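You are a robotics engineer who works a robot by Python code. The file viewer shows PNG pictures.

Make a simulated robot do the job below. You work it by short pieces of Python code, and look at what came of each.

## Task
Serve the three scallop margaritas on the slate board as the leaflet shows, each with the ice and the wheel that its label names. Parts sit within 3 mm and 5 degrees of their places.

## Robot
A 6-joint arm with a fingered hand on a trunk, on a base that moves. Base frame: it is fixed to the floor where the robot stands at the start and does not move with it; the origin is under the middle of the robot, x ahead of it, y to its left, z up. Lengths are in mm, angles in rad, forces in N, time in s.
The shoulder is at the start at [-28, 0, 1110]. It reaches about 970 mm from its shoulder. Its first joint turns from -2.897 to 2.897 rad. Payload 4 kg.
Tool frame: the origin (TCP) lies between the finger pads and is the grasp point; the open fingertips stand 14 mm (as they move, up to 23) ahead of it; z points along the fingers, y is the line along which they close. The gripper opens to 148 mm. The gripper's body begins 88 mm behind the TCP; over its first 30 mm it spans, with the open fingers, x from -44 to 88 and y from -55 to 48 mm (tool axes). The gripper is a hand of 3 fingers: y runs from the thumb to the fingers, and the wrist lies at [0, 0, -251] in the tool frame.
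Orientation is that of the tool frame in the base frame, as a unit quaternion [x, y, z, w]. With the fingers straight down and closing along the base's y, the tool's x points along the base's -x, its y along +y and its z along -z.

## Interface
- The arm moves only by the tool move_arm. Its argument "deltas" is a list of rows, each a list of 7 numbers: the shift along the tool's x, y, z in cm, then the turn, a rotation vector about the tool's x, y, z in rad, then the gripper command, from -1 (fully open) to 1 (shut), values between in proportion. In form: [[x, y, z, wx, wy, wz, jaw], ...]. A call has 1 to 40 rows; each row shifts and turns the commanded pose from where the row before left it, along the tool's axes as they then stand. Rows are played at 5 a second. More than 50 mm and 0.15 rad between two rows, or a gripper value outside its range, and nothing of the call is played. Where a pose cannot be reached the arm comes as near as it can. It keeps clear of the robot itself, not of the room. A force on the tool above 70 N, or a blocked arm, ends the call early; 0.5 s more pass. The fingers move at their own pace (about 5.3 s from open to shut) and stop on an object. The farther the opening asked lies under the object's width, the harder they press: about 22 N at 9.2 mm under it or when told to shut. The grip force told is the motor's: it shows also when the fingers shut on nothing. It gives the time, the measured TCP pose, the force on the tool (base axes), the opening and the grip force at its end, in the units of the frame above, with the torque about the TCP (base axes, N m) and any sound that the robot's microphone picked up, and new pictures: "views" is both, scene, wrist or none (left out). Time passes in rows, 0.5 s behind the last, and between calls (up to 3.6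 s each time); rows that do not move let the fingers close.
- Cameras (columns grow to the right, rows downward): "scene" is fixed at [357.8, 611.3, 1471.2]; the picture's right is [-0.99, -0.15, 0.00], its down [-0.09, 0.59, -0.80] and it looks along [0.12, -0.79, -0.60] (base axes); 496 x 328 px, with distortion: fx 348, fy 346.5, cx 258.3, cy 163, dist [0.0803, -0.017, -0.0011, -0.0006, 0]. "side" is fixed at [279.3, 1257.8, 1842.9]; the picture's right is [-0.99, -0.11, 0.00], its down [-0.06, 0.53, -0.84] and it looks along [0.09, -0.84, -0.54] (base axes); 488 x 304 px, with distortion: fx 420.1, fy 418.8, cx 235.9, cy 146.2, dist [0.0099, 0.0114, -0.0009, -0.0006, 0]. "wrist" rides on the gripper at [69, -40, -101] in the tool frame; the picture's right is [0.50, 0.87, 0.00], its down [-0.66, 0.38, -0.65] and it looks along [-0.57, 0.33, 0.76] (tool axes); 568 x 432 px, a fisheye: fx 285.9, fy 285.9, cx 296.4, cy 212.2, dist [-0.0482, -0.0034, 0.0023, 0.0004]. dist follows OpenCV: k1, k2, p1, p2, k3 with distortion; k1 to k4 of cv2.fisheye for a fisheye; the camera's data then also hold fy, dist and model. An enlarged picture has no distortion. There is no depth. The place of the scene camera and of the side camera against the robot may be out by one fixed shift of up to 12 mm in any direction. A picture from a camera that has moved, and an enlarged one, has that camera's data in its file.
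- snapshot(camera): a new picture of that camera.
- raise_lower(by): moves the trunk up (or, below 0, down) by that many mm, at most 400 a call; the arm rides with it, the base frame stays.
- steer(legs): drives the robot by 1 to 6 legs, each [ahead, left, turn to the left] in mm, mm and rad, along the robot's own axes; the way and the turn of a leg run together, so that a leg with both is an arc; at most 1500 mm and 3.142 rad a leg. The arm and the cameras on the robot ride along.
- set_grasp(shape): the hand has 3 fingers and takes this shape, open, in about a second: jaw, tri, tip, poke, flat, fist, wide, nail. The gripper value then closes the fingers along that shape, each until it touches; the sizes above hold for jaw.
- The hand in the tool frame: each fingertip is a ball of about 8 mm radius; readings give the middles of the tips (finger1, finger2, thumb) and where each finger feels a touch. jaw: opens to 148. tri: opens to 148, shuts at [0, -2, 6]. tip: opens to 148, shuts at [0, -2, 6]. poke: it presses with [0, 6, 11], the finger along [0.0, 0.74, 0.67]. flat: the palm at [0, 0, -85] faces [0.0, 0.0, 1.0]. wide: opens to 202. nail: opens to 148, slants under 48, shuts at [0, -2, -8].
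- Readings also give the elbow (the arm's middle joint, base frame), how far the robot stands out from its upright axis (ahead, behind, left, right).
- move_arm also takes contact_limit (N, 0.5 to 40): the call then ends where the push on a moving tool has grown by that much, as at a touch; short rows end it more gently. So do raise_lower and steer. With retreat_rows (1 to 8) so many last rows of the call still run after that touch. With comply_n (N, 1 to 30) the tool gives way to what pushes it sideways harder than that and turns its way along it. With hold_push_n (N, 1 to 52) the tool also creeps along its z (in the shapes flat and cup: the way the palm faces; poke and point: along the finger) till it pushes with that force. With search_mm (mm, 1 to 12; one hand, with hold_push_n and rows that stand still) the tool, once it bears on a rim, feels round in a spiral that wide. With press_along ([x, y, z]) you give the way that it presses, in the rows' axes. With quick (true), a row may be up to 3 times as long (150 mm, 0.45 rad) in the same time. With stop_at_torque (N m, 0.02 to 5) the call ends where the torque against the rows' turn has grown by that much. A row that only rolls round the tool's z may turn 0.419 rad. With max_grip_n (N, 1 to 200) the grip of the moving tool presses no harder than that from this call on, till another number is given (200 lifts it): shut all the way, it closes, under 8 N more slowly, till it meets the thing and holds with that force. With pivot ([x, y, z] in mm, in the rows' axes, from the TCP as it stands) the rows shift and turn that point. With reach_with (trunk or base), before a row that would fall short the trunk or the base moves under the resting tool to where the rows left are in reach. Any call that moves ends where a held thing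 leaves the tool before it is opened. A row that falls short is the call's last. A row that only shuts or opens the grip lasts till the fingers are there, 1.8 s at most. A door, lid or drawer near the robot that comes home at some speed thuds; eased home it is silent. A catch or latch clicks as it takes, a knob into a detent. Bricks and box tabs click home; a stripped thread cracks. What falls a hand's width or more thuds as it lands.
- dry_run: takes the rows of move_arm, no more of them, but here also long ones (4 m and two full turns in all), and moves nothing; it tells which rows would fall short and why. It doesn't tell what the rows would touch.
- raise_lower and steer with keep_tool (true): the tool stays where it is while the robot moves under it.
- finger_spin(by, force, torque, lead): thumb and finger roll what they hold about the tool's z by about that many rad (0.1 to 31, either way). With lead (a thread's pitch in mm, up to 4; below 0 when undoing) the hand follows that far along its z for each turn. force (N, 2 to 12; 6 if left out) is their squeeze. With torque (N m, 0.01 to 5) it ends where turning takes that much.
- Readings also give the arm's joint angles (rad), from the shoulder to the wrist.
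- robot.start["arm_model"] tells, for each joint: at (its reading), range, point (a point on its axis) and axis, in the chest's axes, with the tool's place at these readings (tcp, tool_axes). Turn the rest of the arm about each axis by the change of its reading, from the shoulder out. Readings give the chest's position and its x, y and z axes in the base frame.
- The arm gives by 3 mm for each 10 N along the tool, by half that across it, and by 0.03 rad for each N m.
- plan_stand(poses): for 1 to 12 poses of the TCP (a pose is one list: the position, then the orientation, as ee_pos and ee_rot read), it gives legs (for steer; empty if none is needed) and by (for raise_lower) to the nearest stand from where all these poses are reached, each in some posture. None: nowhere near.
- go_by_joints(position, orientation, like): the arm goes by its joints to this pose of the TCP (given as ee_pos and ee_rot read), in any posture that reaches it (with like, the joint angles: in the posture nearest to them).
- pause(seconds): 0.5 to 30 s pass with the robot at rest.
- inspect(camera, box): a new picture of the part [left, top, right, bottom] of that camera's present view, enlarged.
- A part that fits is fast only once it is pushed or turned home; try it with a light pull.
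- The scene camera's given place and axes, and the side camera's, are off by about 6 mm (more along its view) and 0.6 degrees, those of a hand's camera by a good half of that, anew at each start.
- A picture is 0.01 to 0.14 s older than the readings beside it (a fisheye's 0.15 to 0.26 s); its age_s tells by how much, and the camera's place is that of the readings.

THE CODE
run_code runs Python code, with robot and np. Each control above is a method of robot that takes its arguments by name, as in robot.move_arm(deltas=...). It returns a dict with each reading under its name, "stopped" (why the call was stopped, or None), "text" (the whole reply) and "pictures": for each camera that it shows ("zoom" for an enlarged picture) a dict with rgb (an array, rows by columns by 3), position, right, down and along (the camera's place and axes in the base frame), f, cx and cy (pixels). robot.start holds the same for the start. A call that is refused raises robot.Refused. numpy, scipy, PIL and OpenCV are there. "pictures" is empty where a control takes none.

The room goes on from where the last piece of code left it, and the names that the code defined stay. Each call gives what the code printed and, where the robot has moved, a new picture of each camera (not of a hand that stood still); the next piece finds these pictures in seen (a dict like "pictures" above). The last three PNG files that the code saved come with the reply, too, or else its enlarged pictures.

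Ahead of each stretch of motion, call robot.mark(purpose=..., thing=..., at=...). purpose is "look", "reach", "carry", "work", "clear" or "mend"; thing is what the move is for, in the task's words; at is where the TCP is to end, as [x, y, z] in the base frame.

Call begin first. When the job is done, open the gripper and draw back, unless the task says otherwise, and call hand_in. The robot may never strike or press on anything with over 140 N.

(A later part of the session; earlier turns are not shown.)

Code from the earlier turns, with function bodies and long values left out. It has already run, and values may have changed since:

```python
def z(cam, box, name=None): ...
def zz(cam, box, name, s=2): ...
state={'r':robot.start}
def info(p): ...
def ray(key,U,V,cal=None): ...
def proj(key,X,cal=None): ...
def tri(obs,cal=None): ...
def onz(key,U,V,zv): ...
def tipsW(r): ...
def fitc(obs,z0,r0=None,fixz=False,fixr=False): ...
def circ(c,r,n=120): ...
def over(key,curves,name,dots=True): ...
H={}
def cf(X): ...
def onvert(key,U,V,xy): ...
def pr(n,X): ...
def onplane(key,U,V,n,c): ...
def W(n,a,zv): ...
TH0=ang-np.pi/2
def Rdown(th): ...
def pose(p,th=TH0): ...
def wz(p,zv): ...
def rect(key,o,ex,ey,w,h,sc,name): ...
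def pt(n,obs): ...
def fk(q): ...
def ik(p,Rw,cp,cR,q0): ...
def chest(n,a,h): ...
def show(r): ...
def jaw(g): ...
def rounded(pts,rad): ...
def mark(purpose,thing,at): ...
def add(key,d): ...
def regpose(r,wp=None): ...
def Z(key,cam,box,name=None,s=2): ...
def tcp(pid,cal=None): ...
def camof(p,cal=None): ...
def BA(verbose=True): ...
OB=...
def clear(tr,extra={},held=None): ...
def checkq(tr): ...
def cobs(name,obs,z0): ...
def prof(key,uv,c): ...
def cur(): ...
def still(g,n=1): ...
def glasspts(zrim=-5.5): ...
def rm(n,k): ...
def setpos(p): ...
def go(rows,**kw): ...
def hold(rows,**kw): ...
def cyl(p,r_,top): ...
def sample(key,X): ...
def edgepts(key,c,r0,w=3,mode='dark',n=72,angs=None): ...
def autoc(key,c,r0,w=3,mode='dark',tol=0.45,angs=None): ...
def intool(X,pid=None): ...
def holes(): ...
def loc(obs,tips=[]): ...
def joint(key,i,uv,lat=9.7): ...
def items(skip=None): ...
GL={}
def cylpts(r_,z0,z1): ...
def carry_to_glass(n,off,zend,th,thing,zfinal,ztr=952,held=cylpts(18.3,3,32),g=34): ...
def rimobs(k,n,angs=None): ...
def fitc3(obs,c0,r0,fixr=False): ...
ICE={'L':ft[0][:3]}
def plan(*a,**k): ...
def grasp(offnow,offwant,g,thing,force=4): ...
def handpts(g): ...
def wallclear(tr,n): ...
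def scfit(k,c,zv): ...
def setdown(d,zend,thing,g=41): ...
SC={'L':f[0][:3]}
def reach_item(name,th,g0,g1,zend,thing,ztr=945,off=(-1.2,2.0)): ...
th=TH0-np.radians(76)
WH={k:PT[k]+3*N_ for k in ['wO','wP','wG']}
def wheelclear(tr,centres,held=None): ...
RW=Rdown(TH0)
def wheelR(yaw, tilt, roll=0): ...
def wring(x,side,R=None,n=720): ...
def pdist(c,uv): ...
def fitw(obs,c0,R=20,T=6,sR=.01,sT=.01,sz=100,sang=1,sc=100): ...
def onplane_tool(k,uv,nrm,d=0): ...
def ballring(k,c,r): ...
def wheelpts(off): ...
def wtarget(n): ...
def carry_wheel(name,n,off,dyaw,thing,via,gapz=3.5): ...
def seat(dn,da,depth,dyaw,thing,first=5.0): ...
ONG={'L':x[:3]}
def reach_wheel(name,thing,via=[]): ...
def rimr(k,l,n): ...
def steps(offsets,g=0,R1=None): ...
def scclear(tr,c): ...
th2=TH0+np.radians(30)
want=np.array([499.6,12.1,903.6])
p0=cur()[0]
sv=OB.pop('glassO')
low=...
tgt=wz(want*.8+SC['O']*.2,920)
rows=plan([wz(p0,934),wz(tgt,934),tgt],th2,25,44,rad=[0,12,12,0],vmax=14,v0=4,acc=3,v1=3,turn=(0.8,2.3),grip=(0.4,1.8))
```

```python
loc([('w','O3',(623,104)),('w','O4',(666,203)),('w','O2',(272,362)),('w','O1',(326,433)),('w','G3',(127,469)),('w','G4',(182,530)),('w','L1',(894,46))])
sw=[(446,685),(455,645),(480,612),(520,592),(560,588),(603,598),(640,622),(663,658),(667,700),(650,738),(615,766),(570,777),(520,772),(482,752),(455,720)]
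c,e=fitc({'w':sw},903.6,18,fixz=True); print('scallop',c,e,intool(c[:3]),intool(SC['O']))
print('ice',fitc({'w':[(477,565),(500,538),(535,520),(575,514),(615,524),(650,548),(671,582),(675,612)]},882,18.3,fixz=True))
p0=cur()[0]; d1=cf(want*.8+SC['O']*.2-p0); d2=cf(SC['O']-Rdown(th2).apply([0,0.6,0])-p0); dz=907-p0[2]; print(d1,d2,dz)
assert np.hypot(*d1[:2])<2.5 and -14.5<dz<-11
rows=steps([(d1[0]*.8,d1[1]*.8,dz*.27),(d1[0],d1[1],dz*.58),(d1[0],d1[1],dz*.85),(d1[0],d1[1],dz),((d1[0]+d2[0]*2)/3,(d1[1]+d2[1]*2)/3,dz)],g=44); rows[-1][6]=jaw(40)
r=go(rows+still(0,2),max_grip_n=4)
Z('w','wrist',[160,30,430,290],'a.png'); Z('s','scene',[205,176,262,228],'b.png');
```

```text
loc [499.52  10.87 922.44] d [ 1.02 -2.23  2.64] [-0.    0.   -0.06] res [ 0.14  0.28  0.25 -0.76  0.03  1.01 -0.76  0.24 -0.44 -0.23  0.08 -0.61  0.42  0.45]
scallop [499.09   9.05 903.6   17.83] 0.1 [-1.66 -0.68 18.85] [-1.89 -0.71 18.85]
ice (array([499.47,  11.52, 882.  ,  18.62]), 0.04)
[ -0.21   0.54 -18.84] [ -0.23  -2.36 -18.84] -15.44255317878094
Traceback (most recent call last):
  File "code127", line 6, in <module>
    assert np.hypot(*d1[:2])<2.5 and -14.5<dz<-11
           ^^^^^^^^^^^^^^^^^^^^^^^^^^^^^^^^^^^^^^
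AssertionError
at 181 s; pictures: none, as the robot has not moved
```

```python
setpos(wz(cur()[0],919.5)); dz=907-919.5
rows=steps([(d1[0]*.8,d1[1]*.8,dz*.27),(d1[0],d1[1],dz*.58),(d1[0],d1[1],dz*.85),(d1[0],d1[1],dz),((d1[0]+d2[0]*2)/3,(d1[1]+d2[1]*2)/3,dz)],g=44); rows[-1][6]=jaw(40)
r=go(rows+still(0,2),max_grip_n=4)
Z('w','wrist',[160,30,430,290],'a.png'); Z('s','scene',[205,176,262,228],'b.png');
```

```text
t 183.1 stopped None | pos [499.1, 12.3, 908.5] cf [466.46 177.95 908.5 ] yaw-TH0 29.54 tilt [-0.07 -0.09]
  F [-0.3, -0.4, 0.3] M [-0.01, 0.01, 0.0] gap 33.0 grip 3.2 tips [[19.7, 11.8, 6.4], [-21.5, 13.1, 5.9], [-0.5, -24.6, 4.9]]
  q [-0.361, 0.363, 0.0, 2.03, -0.093, 0.616, 0.255] {'mean force': [-0.59, 0.1, -0.19], 'touch': [[14.8, 9.2, 7.5], [-16.4, 9.1, 7.4], [1.4, -19.7, 7.1]], "joints allow a turn about the tool's z of": [2.793, -3.142]}
  reading - aim [0.26 2.67 1.5 ]
at 183 s; pictures: scene, wrist, side, a.png, b.png
```

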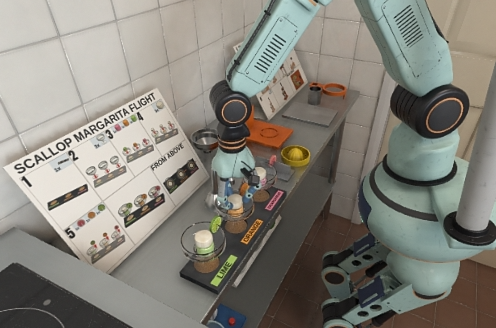

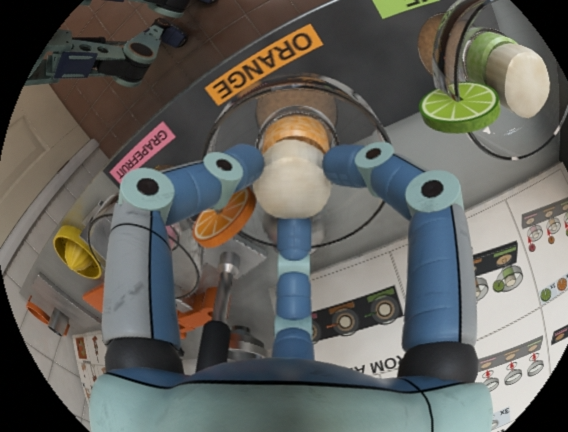

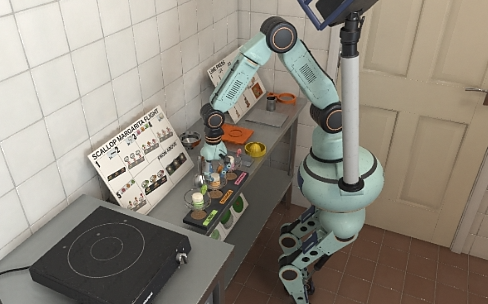

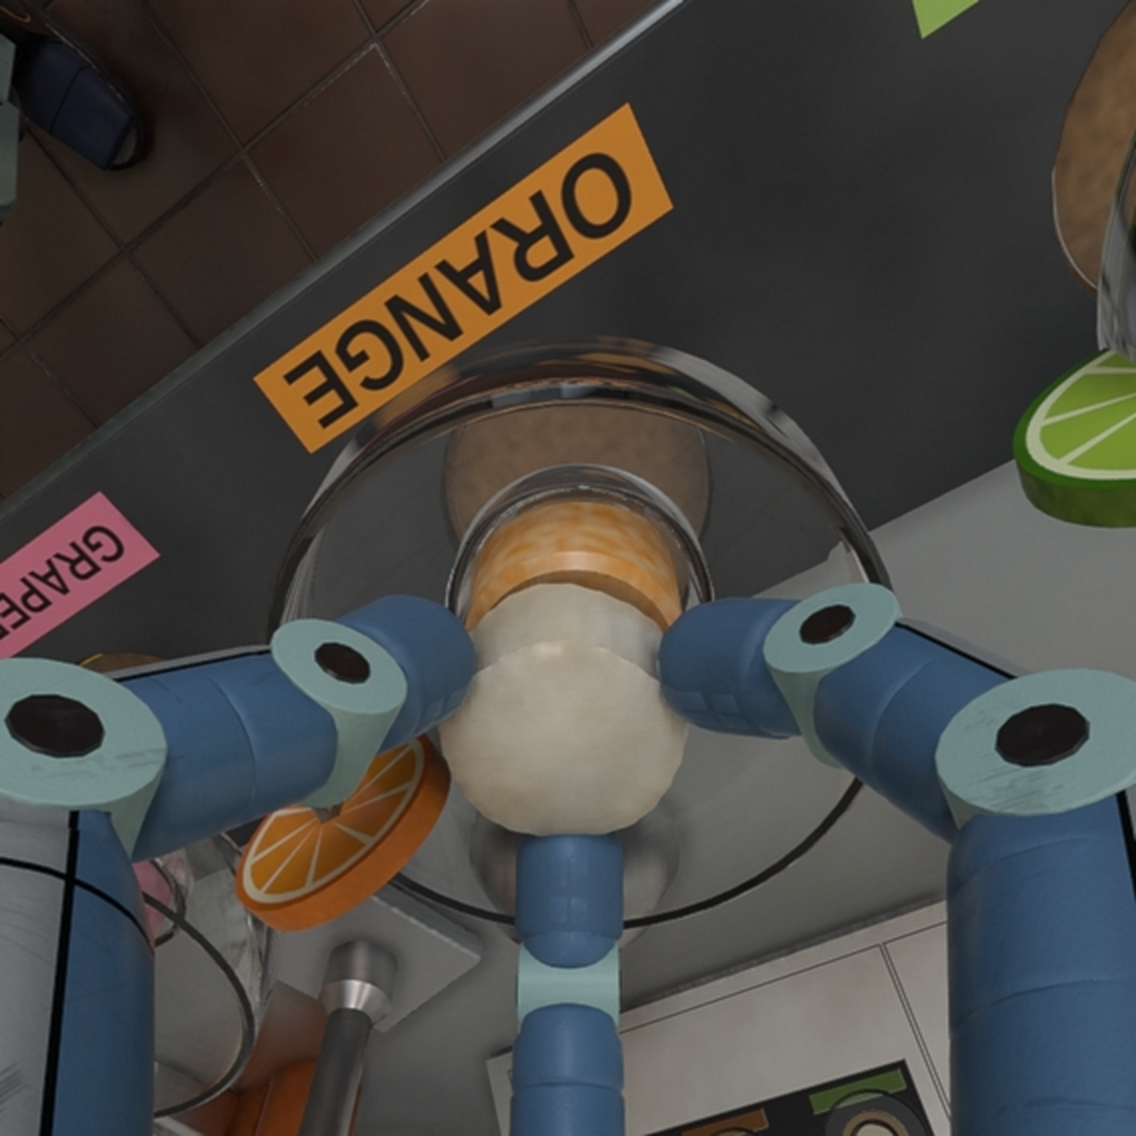

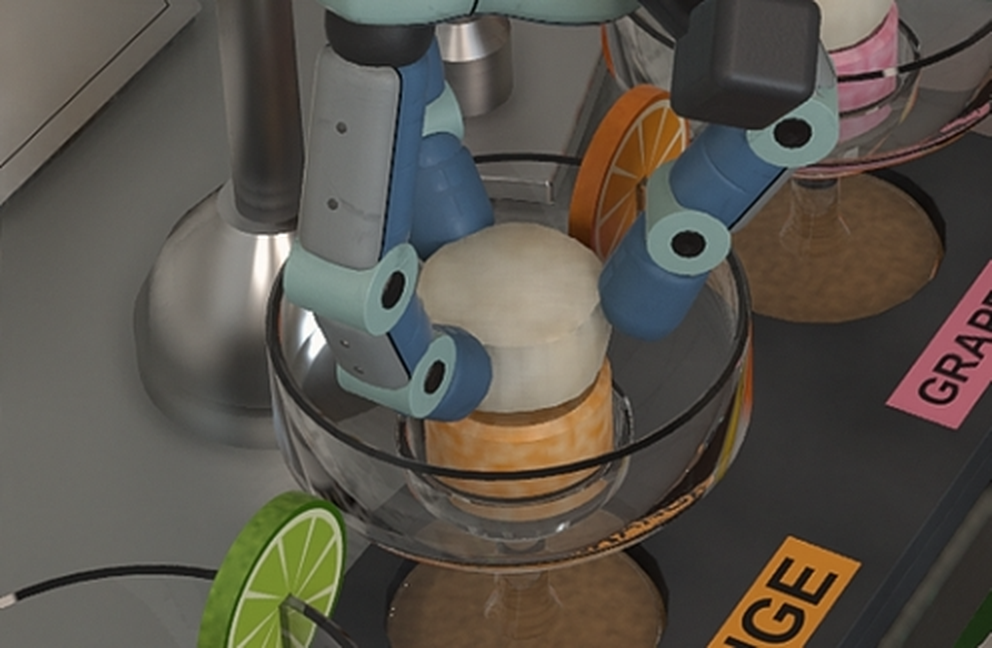

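```python
loc([('w','O3',(628,102)),('w','O4',(674,208)),('w','O2',(253,378)),('w','O1',(310,454)),('w','G3',(102,491)),('w','G4',(160,555)),('w','L1',(923,38))])
sw=[(441,735),(450,705),(480,667),(520,646),(565,641),(610,651),(648,674),(682,745),(675,775),(655,807),(622,828),(565,838),(515,830),(475,807),(450,772)]
ss=[(420,272),(440,248),(470,232),(520,223),(560,230),(590,250),(598,312),(575,334),(535,346),(495,346)]
print(fitc({'w':sw,'s':ss},903.6,18),fitc({'w':sw},903.6,17.9,fixr=True),fitc({'w':sw},903.6,18,fixz=True),fitc({'s':ss},903.6,18,fixz=True,fixr=True))
print('ice',fitc({'w':[(470,606),(495,576),(532,556),(575,549),(617,558),(655,585),(678,620)]},882,18.3,fixz=True,fixr=True))
```

```text
loc [499.57   9.86 907.44] d [ 0.47 -2.44 -1.06] [-0.01 -0.   -0.07] res [ 0.23  0.24  0.37 -0.62  0.07  1.24  0.06 -0.28 -1.21 -0.13  0.2  -0.79 -0.16  0.65]
(array([500.61,   7.92, 902.72,  18.07]), 0.3) (array([500.42,   8.3 , 903.42,  17.9 ]), 0.18) (array([500.33,   8.41, 903.6 ,  17.87]), 0.18) (array([500.12,   8.86, 903.6 ,  18.  ]), 0.33)
ice (array([499.2 ,  11.43, 882.  ,  18.3 ]), 0.08)
at 183 s; pictures: none, as the robot has not moved
```

```python
d=cf(np.array([-0.7,3.6,0]))
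rows=steps([(0.1*d[0],0.1*d[1],1.2),(0.6*d[0],0.6*d[1],1.5),(d[0],d[1],1.0),(d[0],d[1],0.1)])
mark('mend','scallop on the orange ice',state['traj'][-1][0]); r=go(rows+still(0,2))
Z('w','wrist',[160,30,430,290],'a.png'); Z('s','scene',[205,176,262,228],'b.png');
```

```text
t 184.4 stopped None | pos [499.3, 15.9, 908.4] cf [465.45 181.41 908.4 ] yaw-TH0 29.61 tilt [-0.07 -0.09]
  F [0.4, 0.3, -0.8] M [-0.01, -0.01, 0.03] gap 31.7 grip 2.6 tips [[19.7, 11.8, 6.4], [-21.5, 13.1, 5.9], [-0.5, -24.6, 4.9]]
  q [-0.37, 0.363, 0.0, 2.03, -0.094, 0.618, 0.265] {'mean force': [0.63, 0.34, 0.03], 'touch': [[15.0, 8.7, 7.3], [-15.9, 9.5, 7.5], [0.6, -18.0, 6.8]], "joints allow a turn about the tool's z of": [2.618, -3.142]}
  reading - aim [0.43 2.44 0.86]
at 184 s; pictures: scene, wrist, side, a.png, b.png
```

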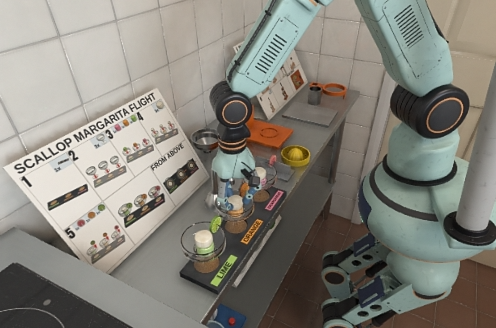

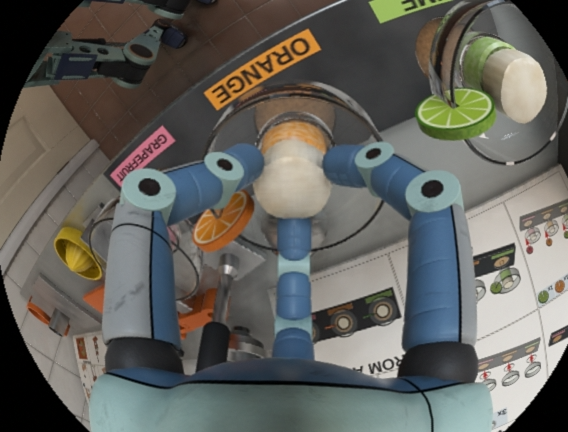

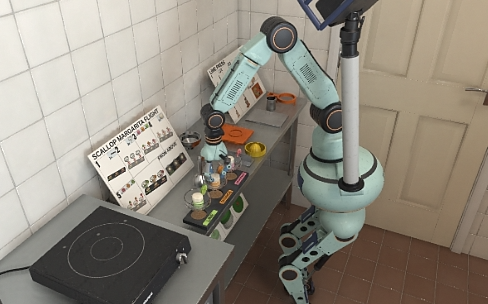

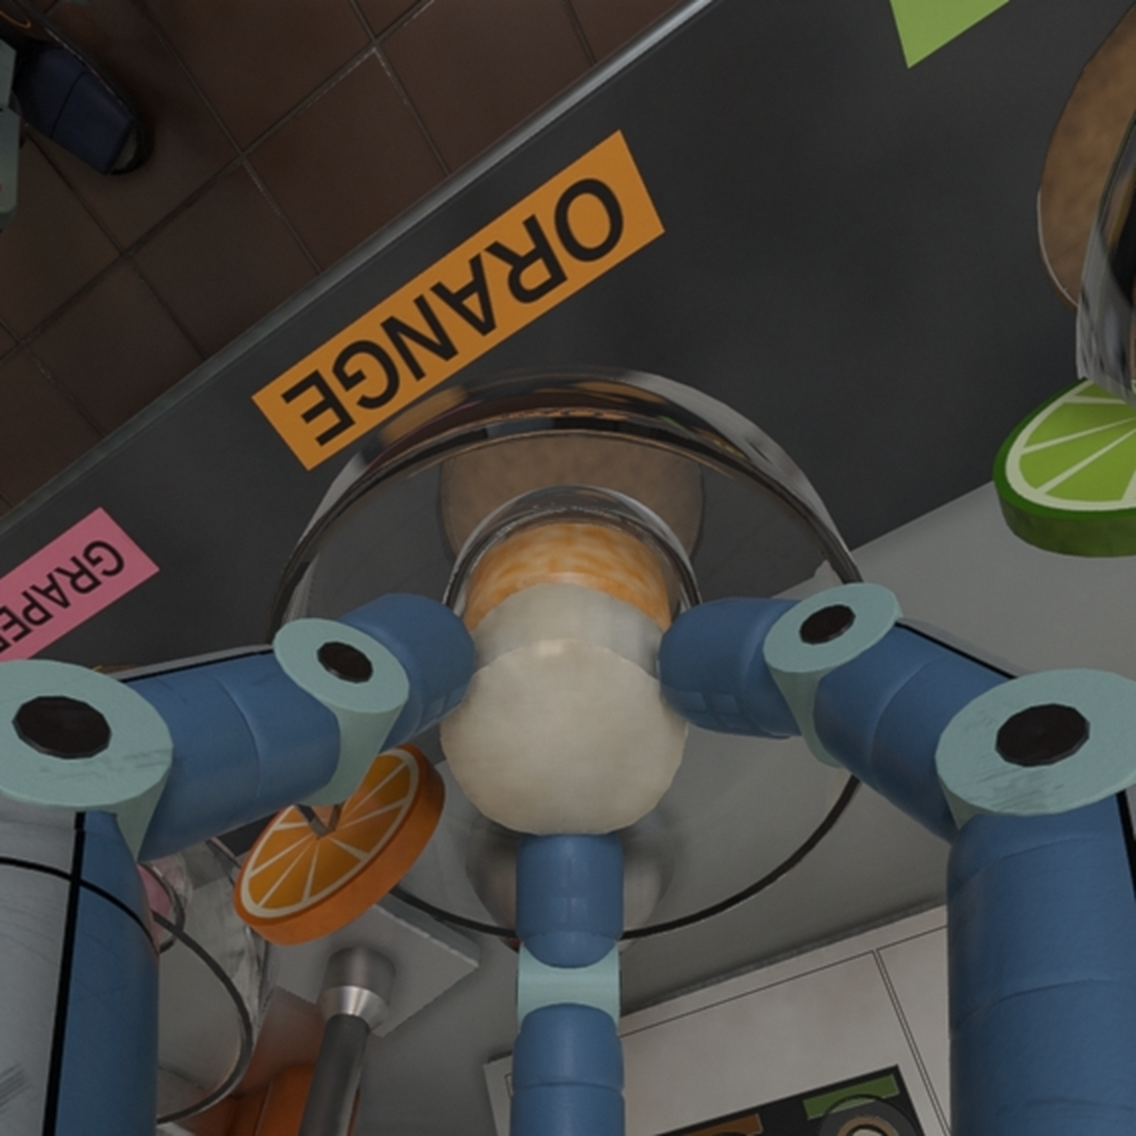

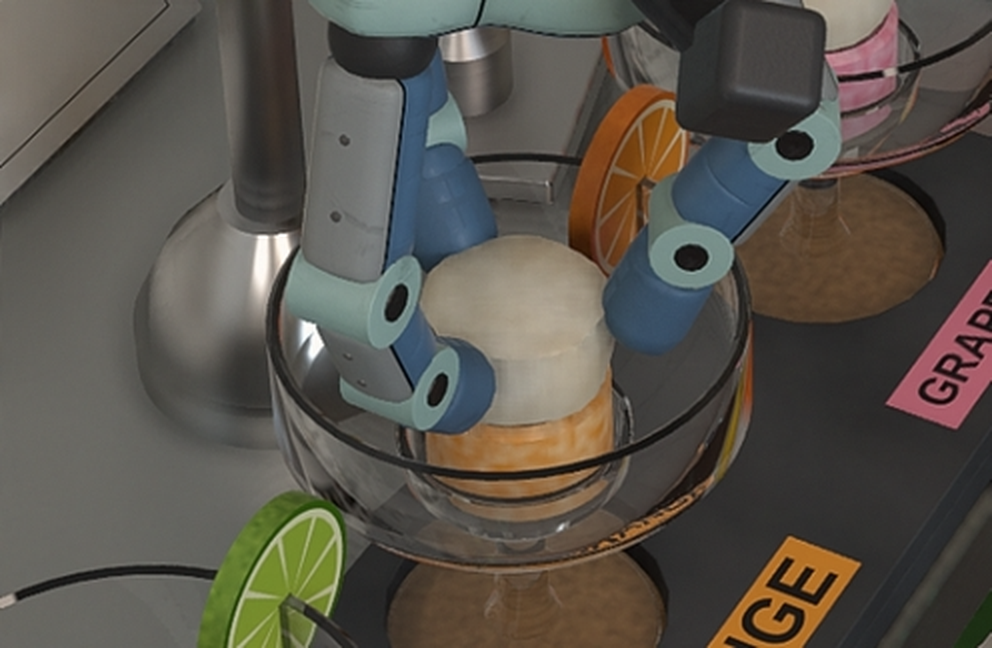

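```python
loc([('w','O3',(620,129)),('w','O4',(665,232)),('w','O2',(251,396)),('w','O1',(308,471)),('w','G3',(102,506)),('w','G4',(160,569)),('w','L1',(908,69))])
c,e=fitc({'w':sw},903.6,18,fixz=True); print(c,e,fitc({'s':[(u+3,v+13) for u,v in ss]},903.6,18,fixz=True,fixr=True))
assert np.linalg.norm(c[:2]-want[:2])<1.2
mark('clear','scallop on the orange ice',cur()[0]); r=hold(still(43,2))
Z('w','wrist',[160,30,430,290],'a.png'); Z('s','scene',[205,176,262,228],'b.png'); Z('wl','wrist',[410,0,568,165],'c.png');
```

```text
loc [498.25  13.55 908.  ] d [-1.05 -2.35 -0.4 ] [-0.    0.01 -0.07] res [-0.01  0.53  0.41 -0.51  0.28  1.46 -0.18 -0.58 -0.95 -0.02 -0.04 -0.96  0.04  0.35]
[499.27  11.77 903.6   17.96] 0.18 (array([498.84,  12.45, 903.6 ,  18.  ]), 0.34)
t 185.6 stopped None | pos [499.3, 15.9, 908.3] cf [465.45 181.41 908.3 ] yaw-TH0 29.54 tilt [-0.07 -0.09]
  F [0.2, -0.1, -0.9] M [0.0, -0.01, 0.01] gap 41.7 grip 0.1 tips [[24.9, 15.1, 6.1], [-25.7, 15.1, 5.9], [0.5, -29.6, 6.2]]
  q [-0.37, 0.363, 0.0, 2.03, -0.094, 0.618, 0.265] {'mean force': [0.08, -0.16, 0.15], "joints allow a turn about the tool's z of": [2.618, -3.142]}
at 186 s; pictures: scene, wrist, side, a.png, b.png, c.png
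```

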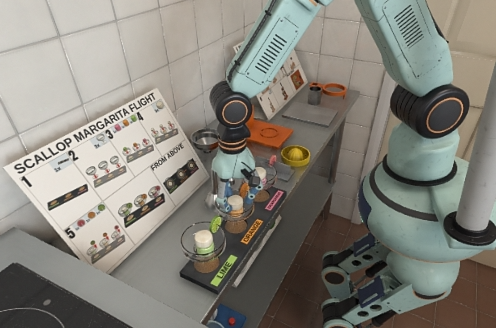

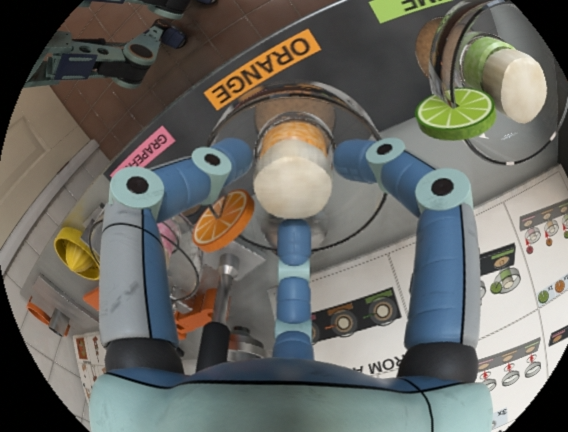

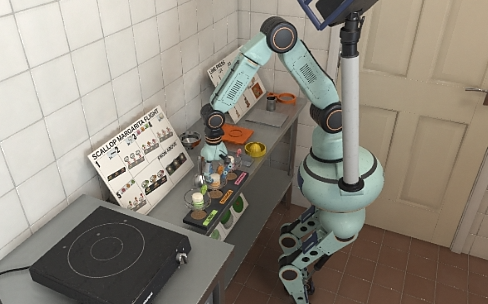

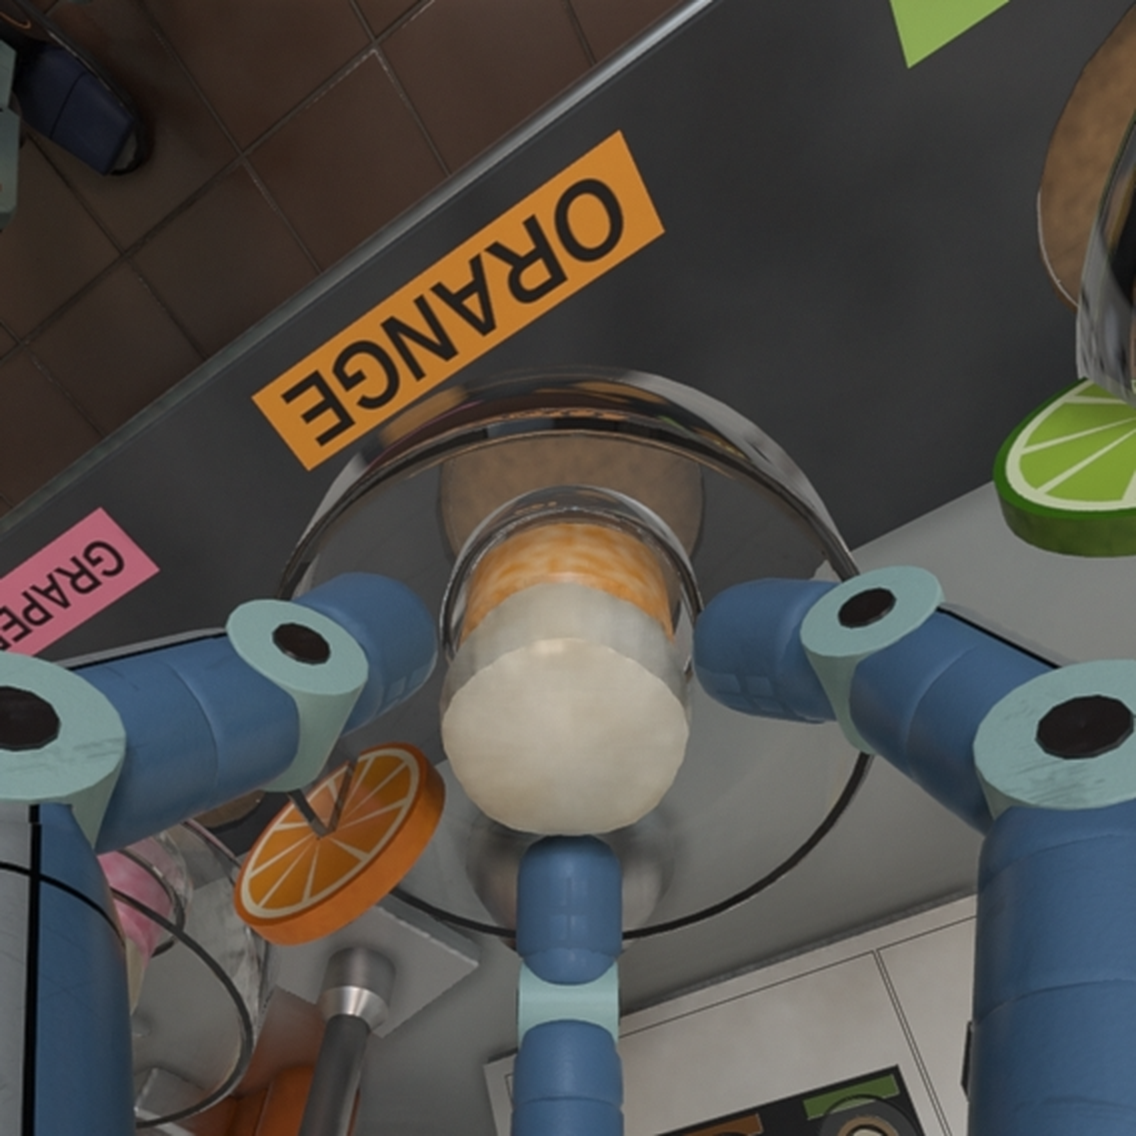

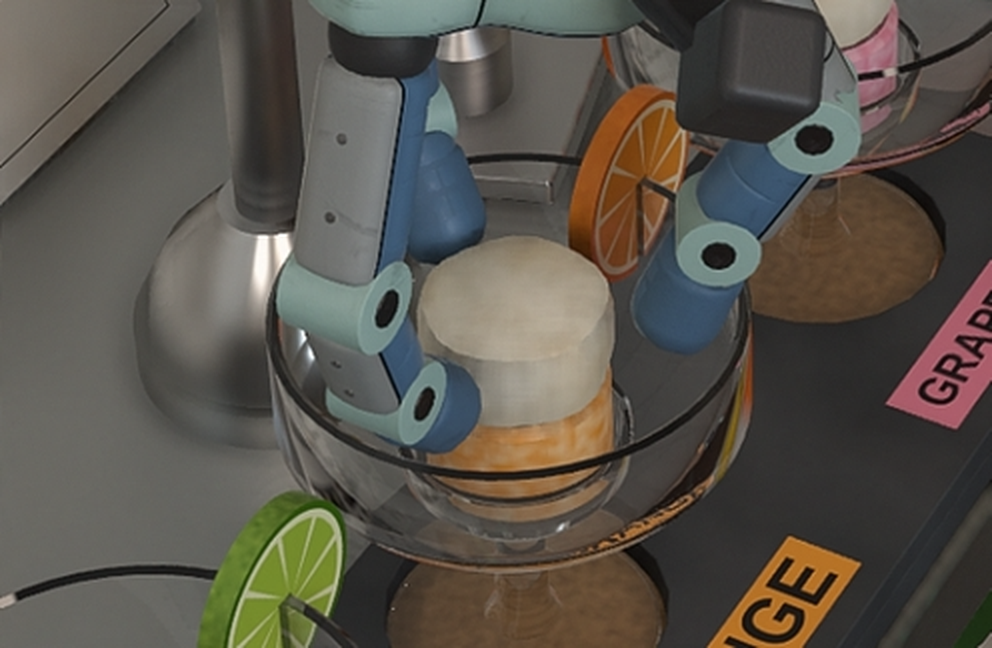

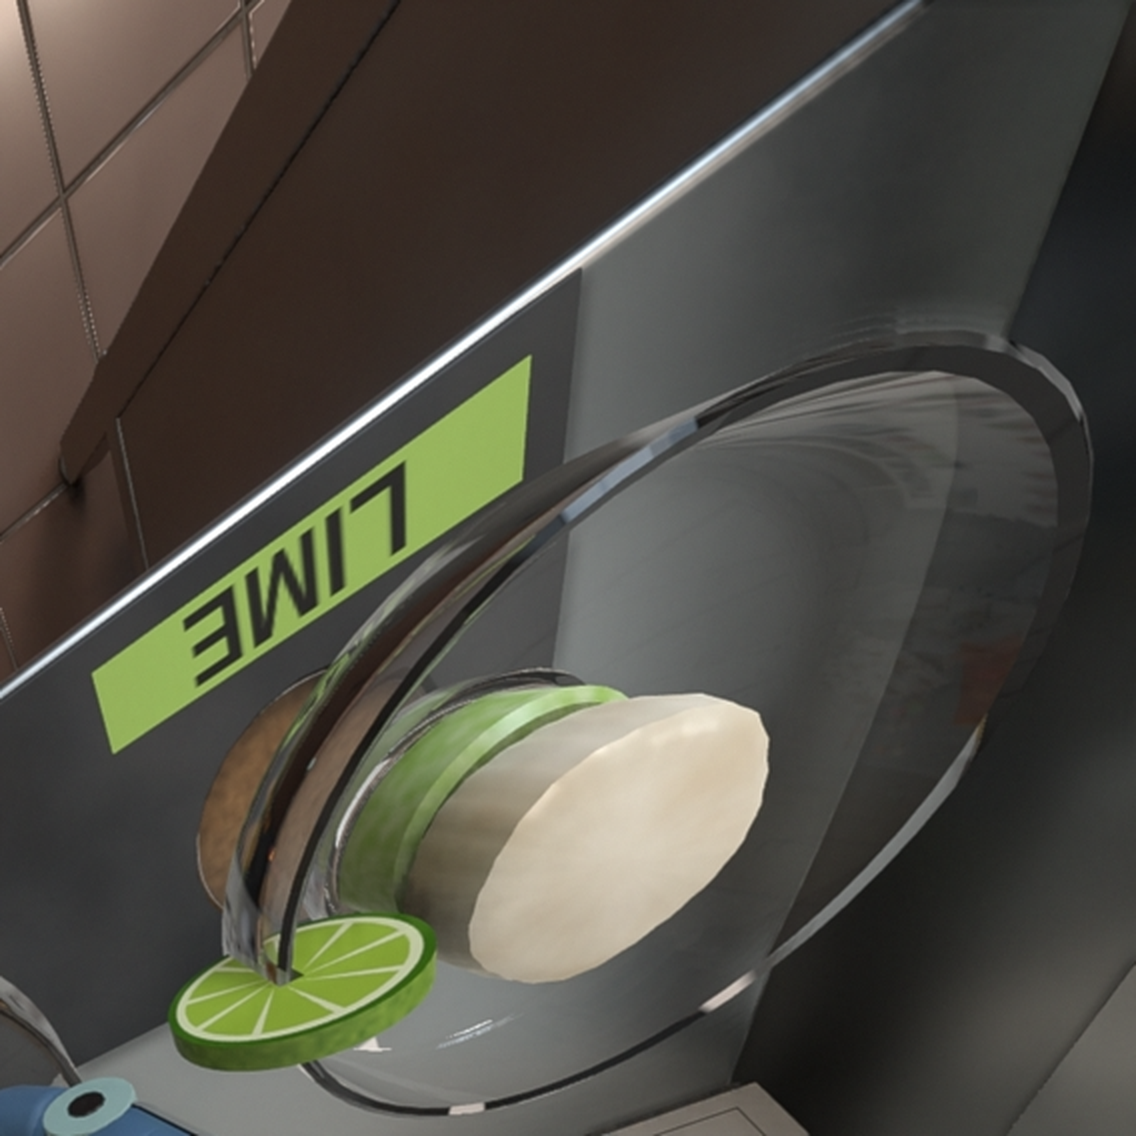

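```python
SC['O']=np.array([499.2,12.0,903.6])
Z('wl2','wrist',[448,22,556,130],'a.png'); Z('sl','scene',[178,216,230,266],'b.png'); Z('dl','side',[186,176,212,206],'c.png');
```

```text
at 186 s; pictures: a.png, b.png, c.png
```

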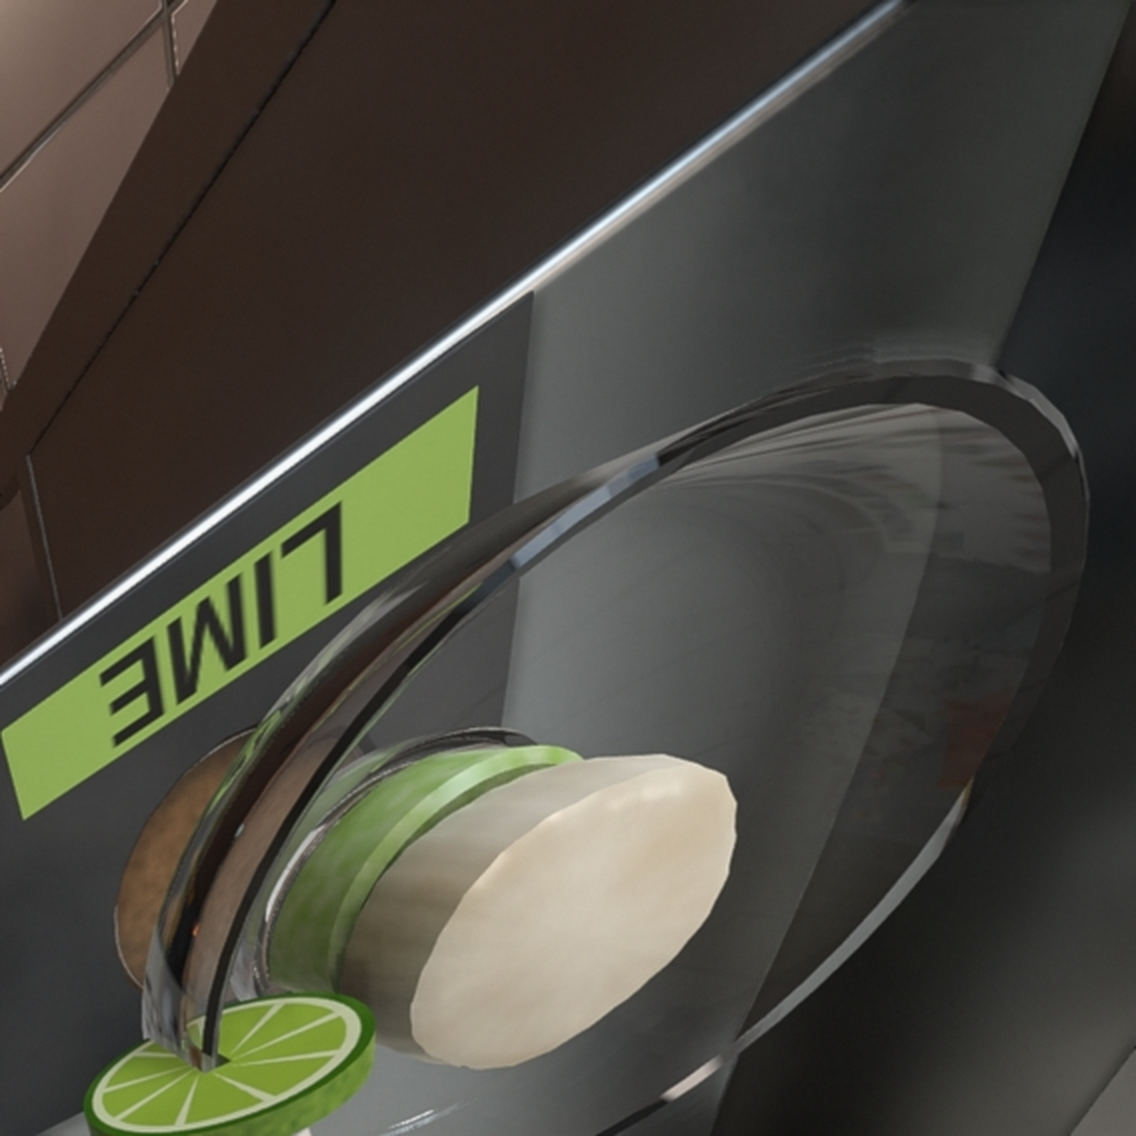

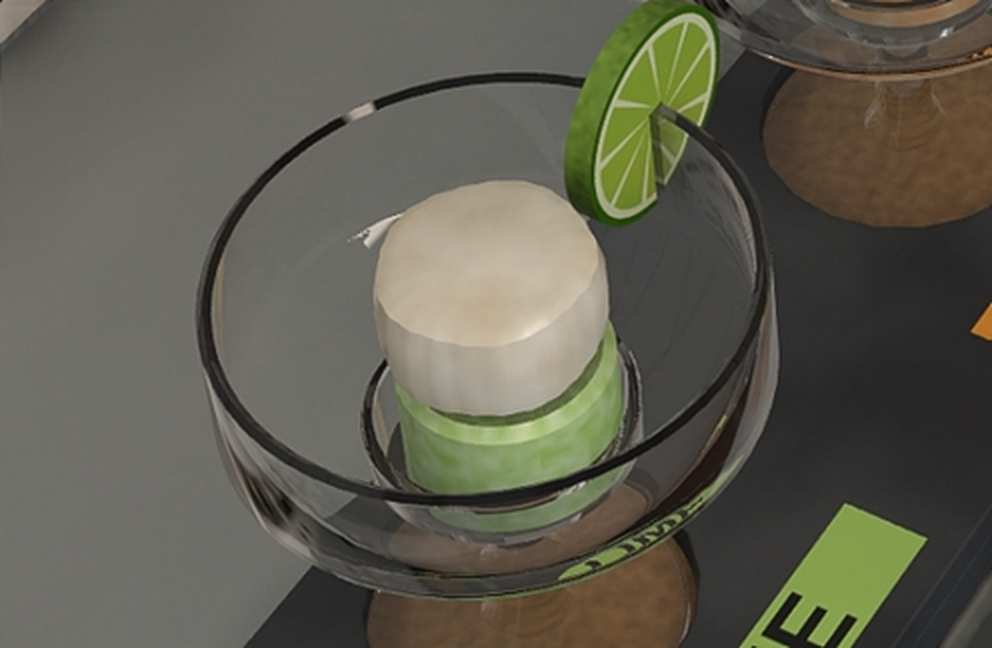

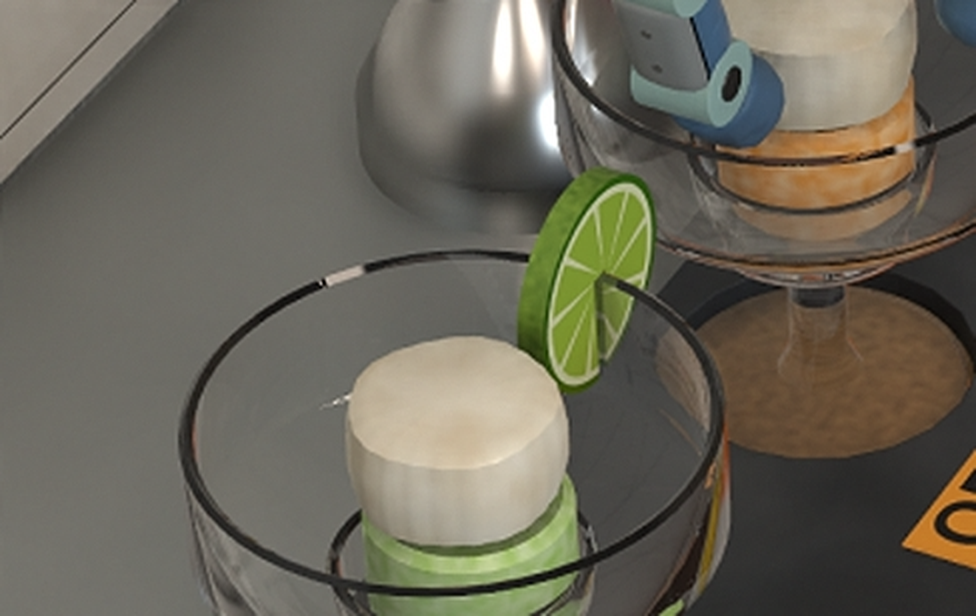

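```python
loc([('w','O3',(620,129)),('w','O4',(665,232)),('w','O2',(251,396)),('w','O1',(308,471)),('w','G3',(102,506)),('w','G4',(160,569)),('w','L1',(908,69)),('wl2','L3',(479,385)),('wl2','L4',(469,522)),('wl2','L1',(23,821))])
rw=[(212,1020),(235,930),(278,840),(335,755),(410,665),(515,565),(655,465),(790,405),(900,385),(1000,400),(1058,470),(1066,570),(950,822),(905,886),(830,965),(750,1035),(690,1083)]
rs=autoc('sl',GL['L'],45.35)
print('rim',fitc({'wl2':rw},900.58,45.3,fixz=True),fitc({'sl':rs},900.58,45.3,fixz=True),fitc3({'wl2':rw,'sl':rs},GL['L'],45.3))
iw=[(328,985),(332,935),(352,885),(385,838),(430,795),(480,760),(530,746),(570,749)]
isc=[(394,388),(410,415),(445,438),(490,445),(535,440),(575,420),(605,390),(618,350),(612,324)]
print('ice',fitc({'wl2':iw,'sl':isc},882,18.3),fitc3({'wl2':iw,'sl':isc},[541,135,882],18.3),fitc({'wl2':iw},882,18.3,fixz=True,fixr=True),fitc({'sl':isc},882,18.3,fixz=True,fixr=True))
sw=[(412,1000),(428,955),(460,900),(505,850),(560,810),(625,783),(690,768),(724,775),(737,810),(727,880),(695,935),(640,990),(580,1032),(500,1068),(455,1066),(416,1040)]
ss=[(376,290),(382,250),(403,214),(440,193),(490,181),(540,185),(575,210),(597,245),(595,280),(570,312),(530,338),(480,347),(435,342),(395,322)]
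print('scallop',fitc({'wl2':sw,'sl':ss},903.6,18),fitc3({'wl2':sw,'sl':ss},[542,134,903.6],18)); print(H['L'])
```

```text
loc [498.29  13.59 907.64] d [-1.01 -2.31 -0.66] [-0.1   0.02 -0.08] res [-0.08  0.23  0.45 -0.72  0.1   1.68 -0.27 -0.35 -1.01  0.33 -0.03 -0.62  0.41 -0.28 -1.09  0.28  0.29  0.32  0.6  -0.36]
rim (array([542.89, 134.32, 900.58,  45.43]), 0.15) (array([542.69, 134.78, 900.58,  45.46]), 0.15) (array([542.83, 134.62, 900.37,  45.41]), array([-0.14,  0.04]), 0.18)
ice (array([541.11, 135.66, 882.65,  18.54]), 0.17) (array([541.13, 135.47, 882.81,  18.61]), array([-0.09,  1.19]), 0.16) (array([541.34, 135.87, 882.  ,  18.3 ]), 0.21) (array([540.99, 135.45, 882.  ,  18.3 ]), 0.15)
scallop (array([542.87, 133.95, 903.42,  18.02]), 0.33) (array([542.86, 133.96, 903.41,  17.96]), array([-0.62,  0.08]), 0.33)
[542.52 134.11 819.11]
at 186 s; pictures: none, as the robot has not moved
```

```python
Z('wl3','wrist',[462,32,532,102],'a.png'); Z('sl3','scene',[191,228,218,258],'b.png');
```

```text
at 186 s; pictures: a.png, b.png
```

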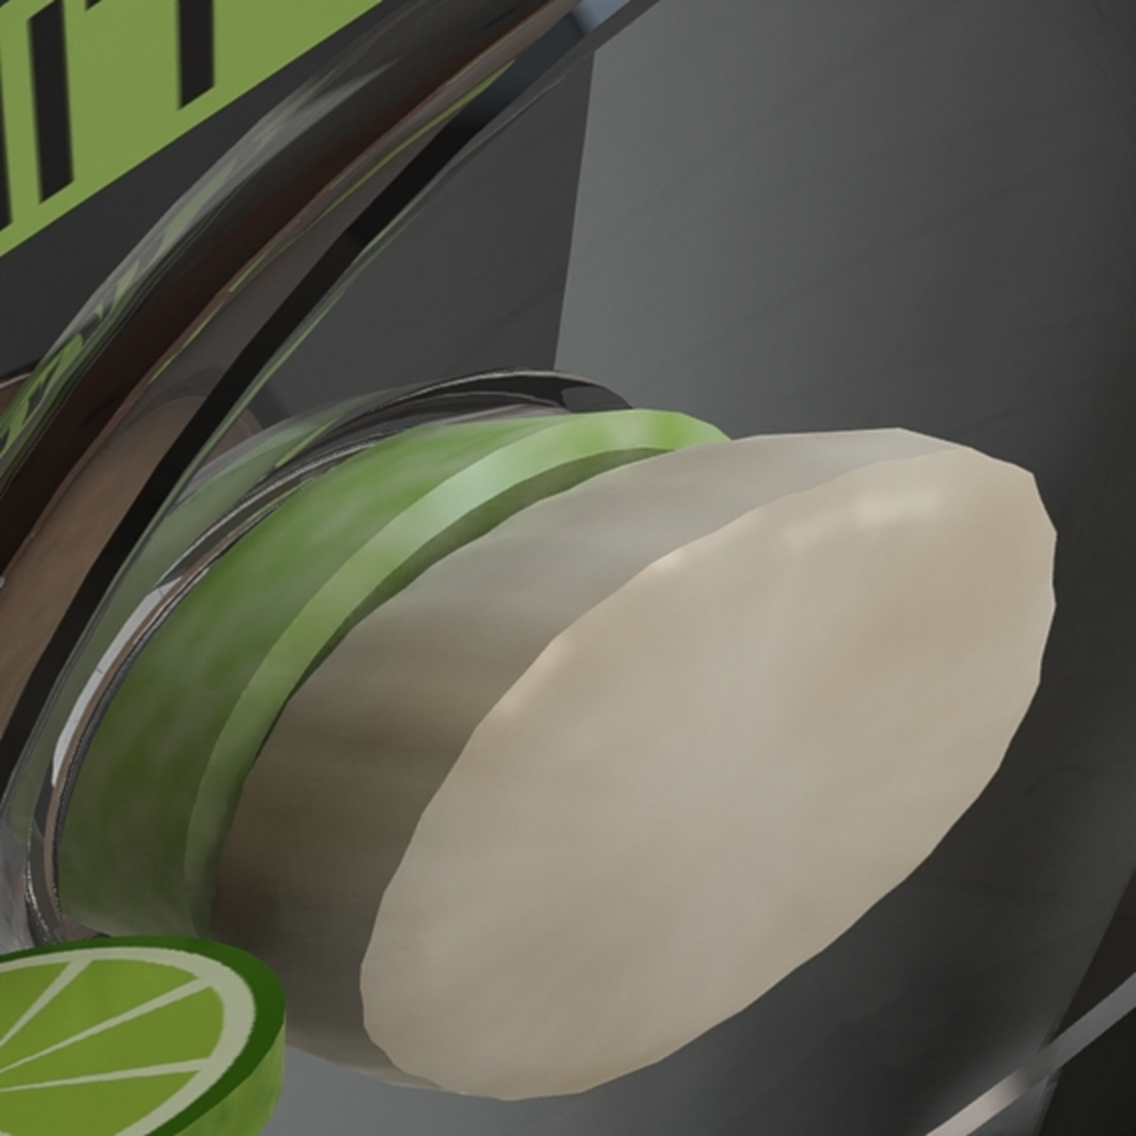

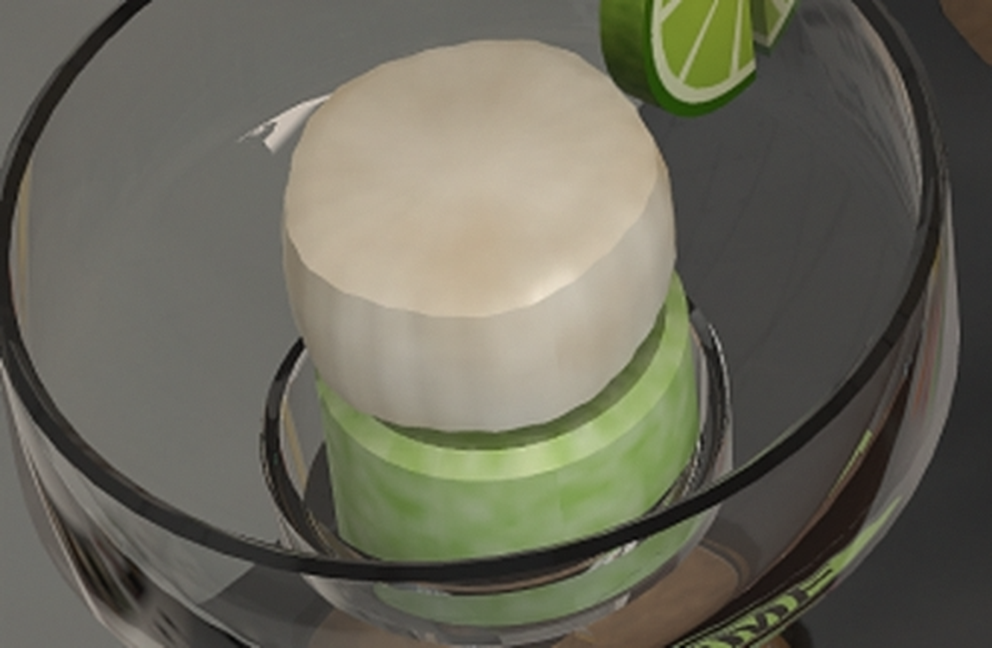

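```python
ow=[(186,890),(192,800),(222,720),(275,640),(345,560),(430,492),(520,440),(600,413),(665,410),(715,425)]
os_=[(318,390),(345,433),(400,468),(470,482),(545,472),(610,443),(662,395),(688,335),(682,285)]
tw=[(215,880),(240,790),(290,695),(350,615),(420,545),(500,492),(580,459),(650,448)]
ts=[(375,423),(420,443),(480,450),(545,441),(600,415),(645,372),(665,325)]
bw=[(222,845),(250,770),(290,700),(355,625),(440,562),(530,507),(610,471)]
bs=[(335,385),(365,412),(410,428),(465,433),(530,426),(590,401),(630,363),(655,325)]
pw=[(360,985),(384,895),(422,812),(480,722),(553,640),(655,562),(755,511),(855,472),(960,447),(1032,473),(1056,533),(1056,603),(1040,682),(998,770),(930,855),(850,930),(745,1008),(660,1062),(580,1092),(510,1100),(440,1088),(375,1045)]
ps=[(285,210),(297,145),(330,95),(395,57),(470,41),(540,42),(600,68),(640,110),(659,160),(645,205),(610,250),(570,282),(525,307),(450,317),(395,308),(345,292),(303,263)]
for nm,a,b,z0,r0 in [('ice outer',ow,os_,882.3,18.4),('ice top',tw,ts,884.3,16.5),('sc foot',bw,bs,885,17),('sc top',pw,ps,903.6,18)]:
    print(nm,fitc({'wl3':a,'sl3':b},z0,r0))
```

```text
ice outer (array([541.02, 135.57, 882.52,  18.42]), 0.11)
ice top (array([541.38, 135.33, 884.81,  16.83]), 0.2)
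sc foot (array([542.66, 134.02, 885.96,  17.37]), 0.21)
sc top (array([542.88, 133.86, 903.58,  17.99]), 0.28)
at 186 s; pictures: none, as the robot has not moved
```

```python
p0=cur()[0]; tgt=wz(WH['wP'],880)-RW.apply([0,-3.0,0])
rows=plan([wz(p0,956),W(482,-30,952),wz(tgt,920),tgt],TH0,43,25,rad=[0,18,50,25,0],vmax=42,v0=4,acc=5,v1=2,turn=(1,2.6),grip=(1,2.6))
c=clear(state['traj'][3:]); wc=wheelclear(state['traj'],{**WH,**ONG}); print(len(rows),c,wc,scclear(state['traj'],SC['O'])); checkq(state['traj'])
assert min(c.values())>10 and min(wc.values())>8
mark('reach','grapefruit wheel',wz(tgt,857.5)); r=go(rows)
Z('w2','wrist',[252,105,332,185],'a.png'); Z('w','wrist',[180,30,400,250],'b.png'); Z('s2','scene',[258,143,288,173],'c.png');
```

```text
16 {'glassG': 32.4, 'glassO': 35.3, 'lever': 40.3, 'reamer': 51.8, 'ram': 56.8} {'wP': 12.4, 'L': 17.0, 'O': 15.9} 0.9
qmin [-0.37  0.12  0.    2.02 -0.09  0.42 -0.06] qmax [0.31 0.35 0.   2.27 0.11 0.72 0.25] maxstep [0.1  0.04 0.   0.05 0.03 0.04 0.06]
t 189.2 stopped None | pos [437.1, -250.2, 879.1] cf [495.5 -90.2 879.1] yaw-TH0 -0.00 tilt [-0.04  0.25]
  F [0.8, -0.6, 0.1] M [0.01, 0.01, -0.03] gap 26.7 grip 0.1 tips [[18.5, 9.4, 4.9], [-18.5, 9.8, 6.3], [0.1, -21.1, 5.8]]
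  q [0.307, 0.307, 0.0, 2.278, 0.11, 0.421, -0.068] {"joints allow a turn about the tool's z of": [2.967, -2.967]}
  reading - aim [-1.71 -0.35 -0.9 ]
at 189 s; pictures: scene, wrist, side, a.png, b.png, c.png
```

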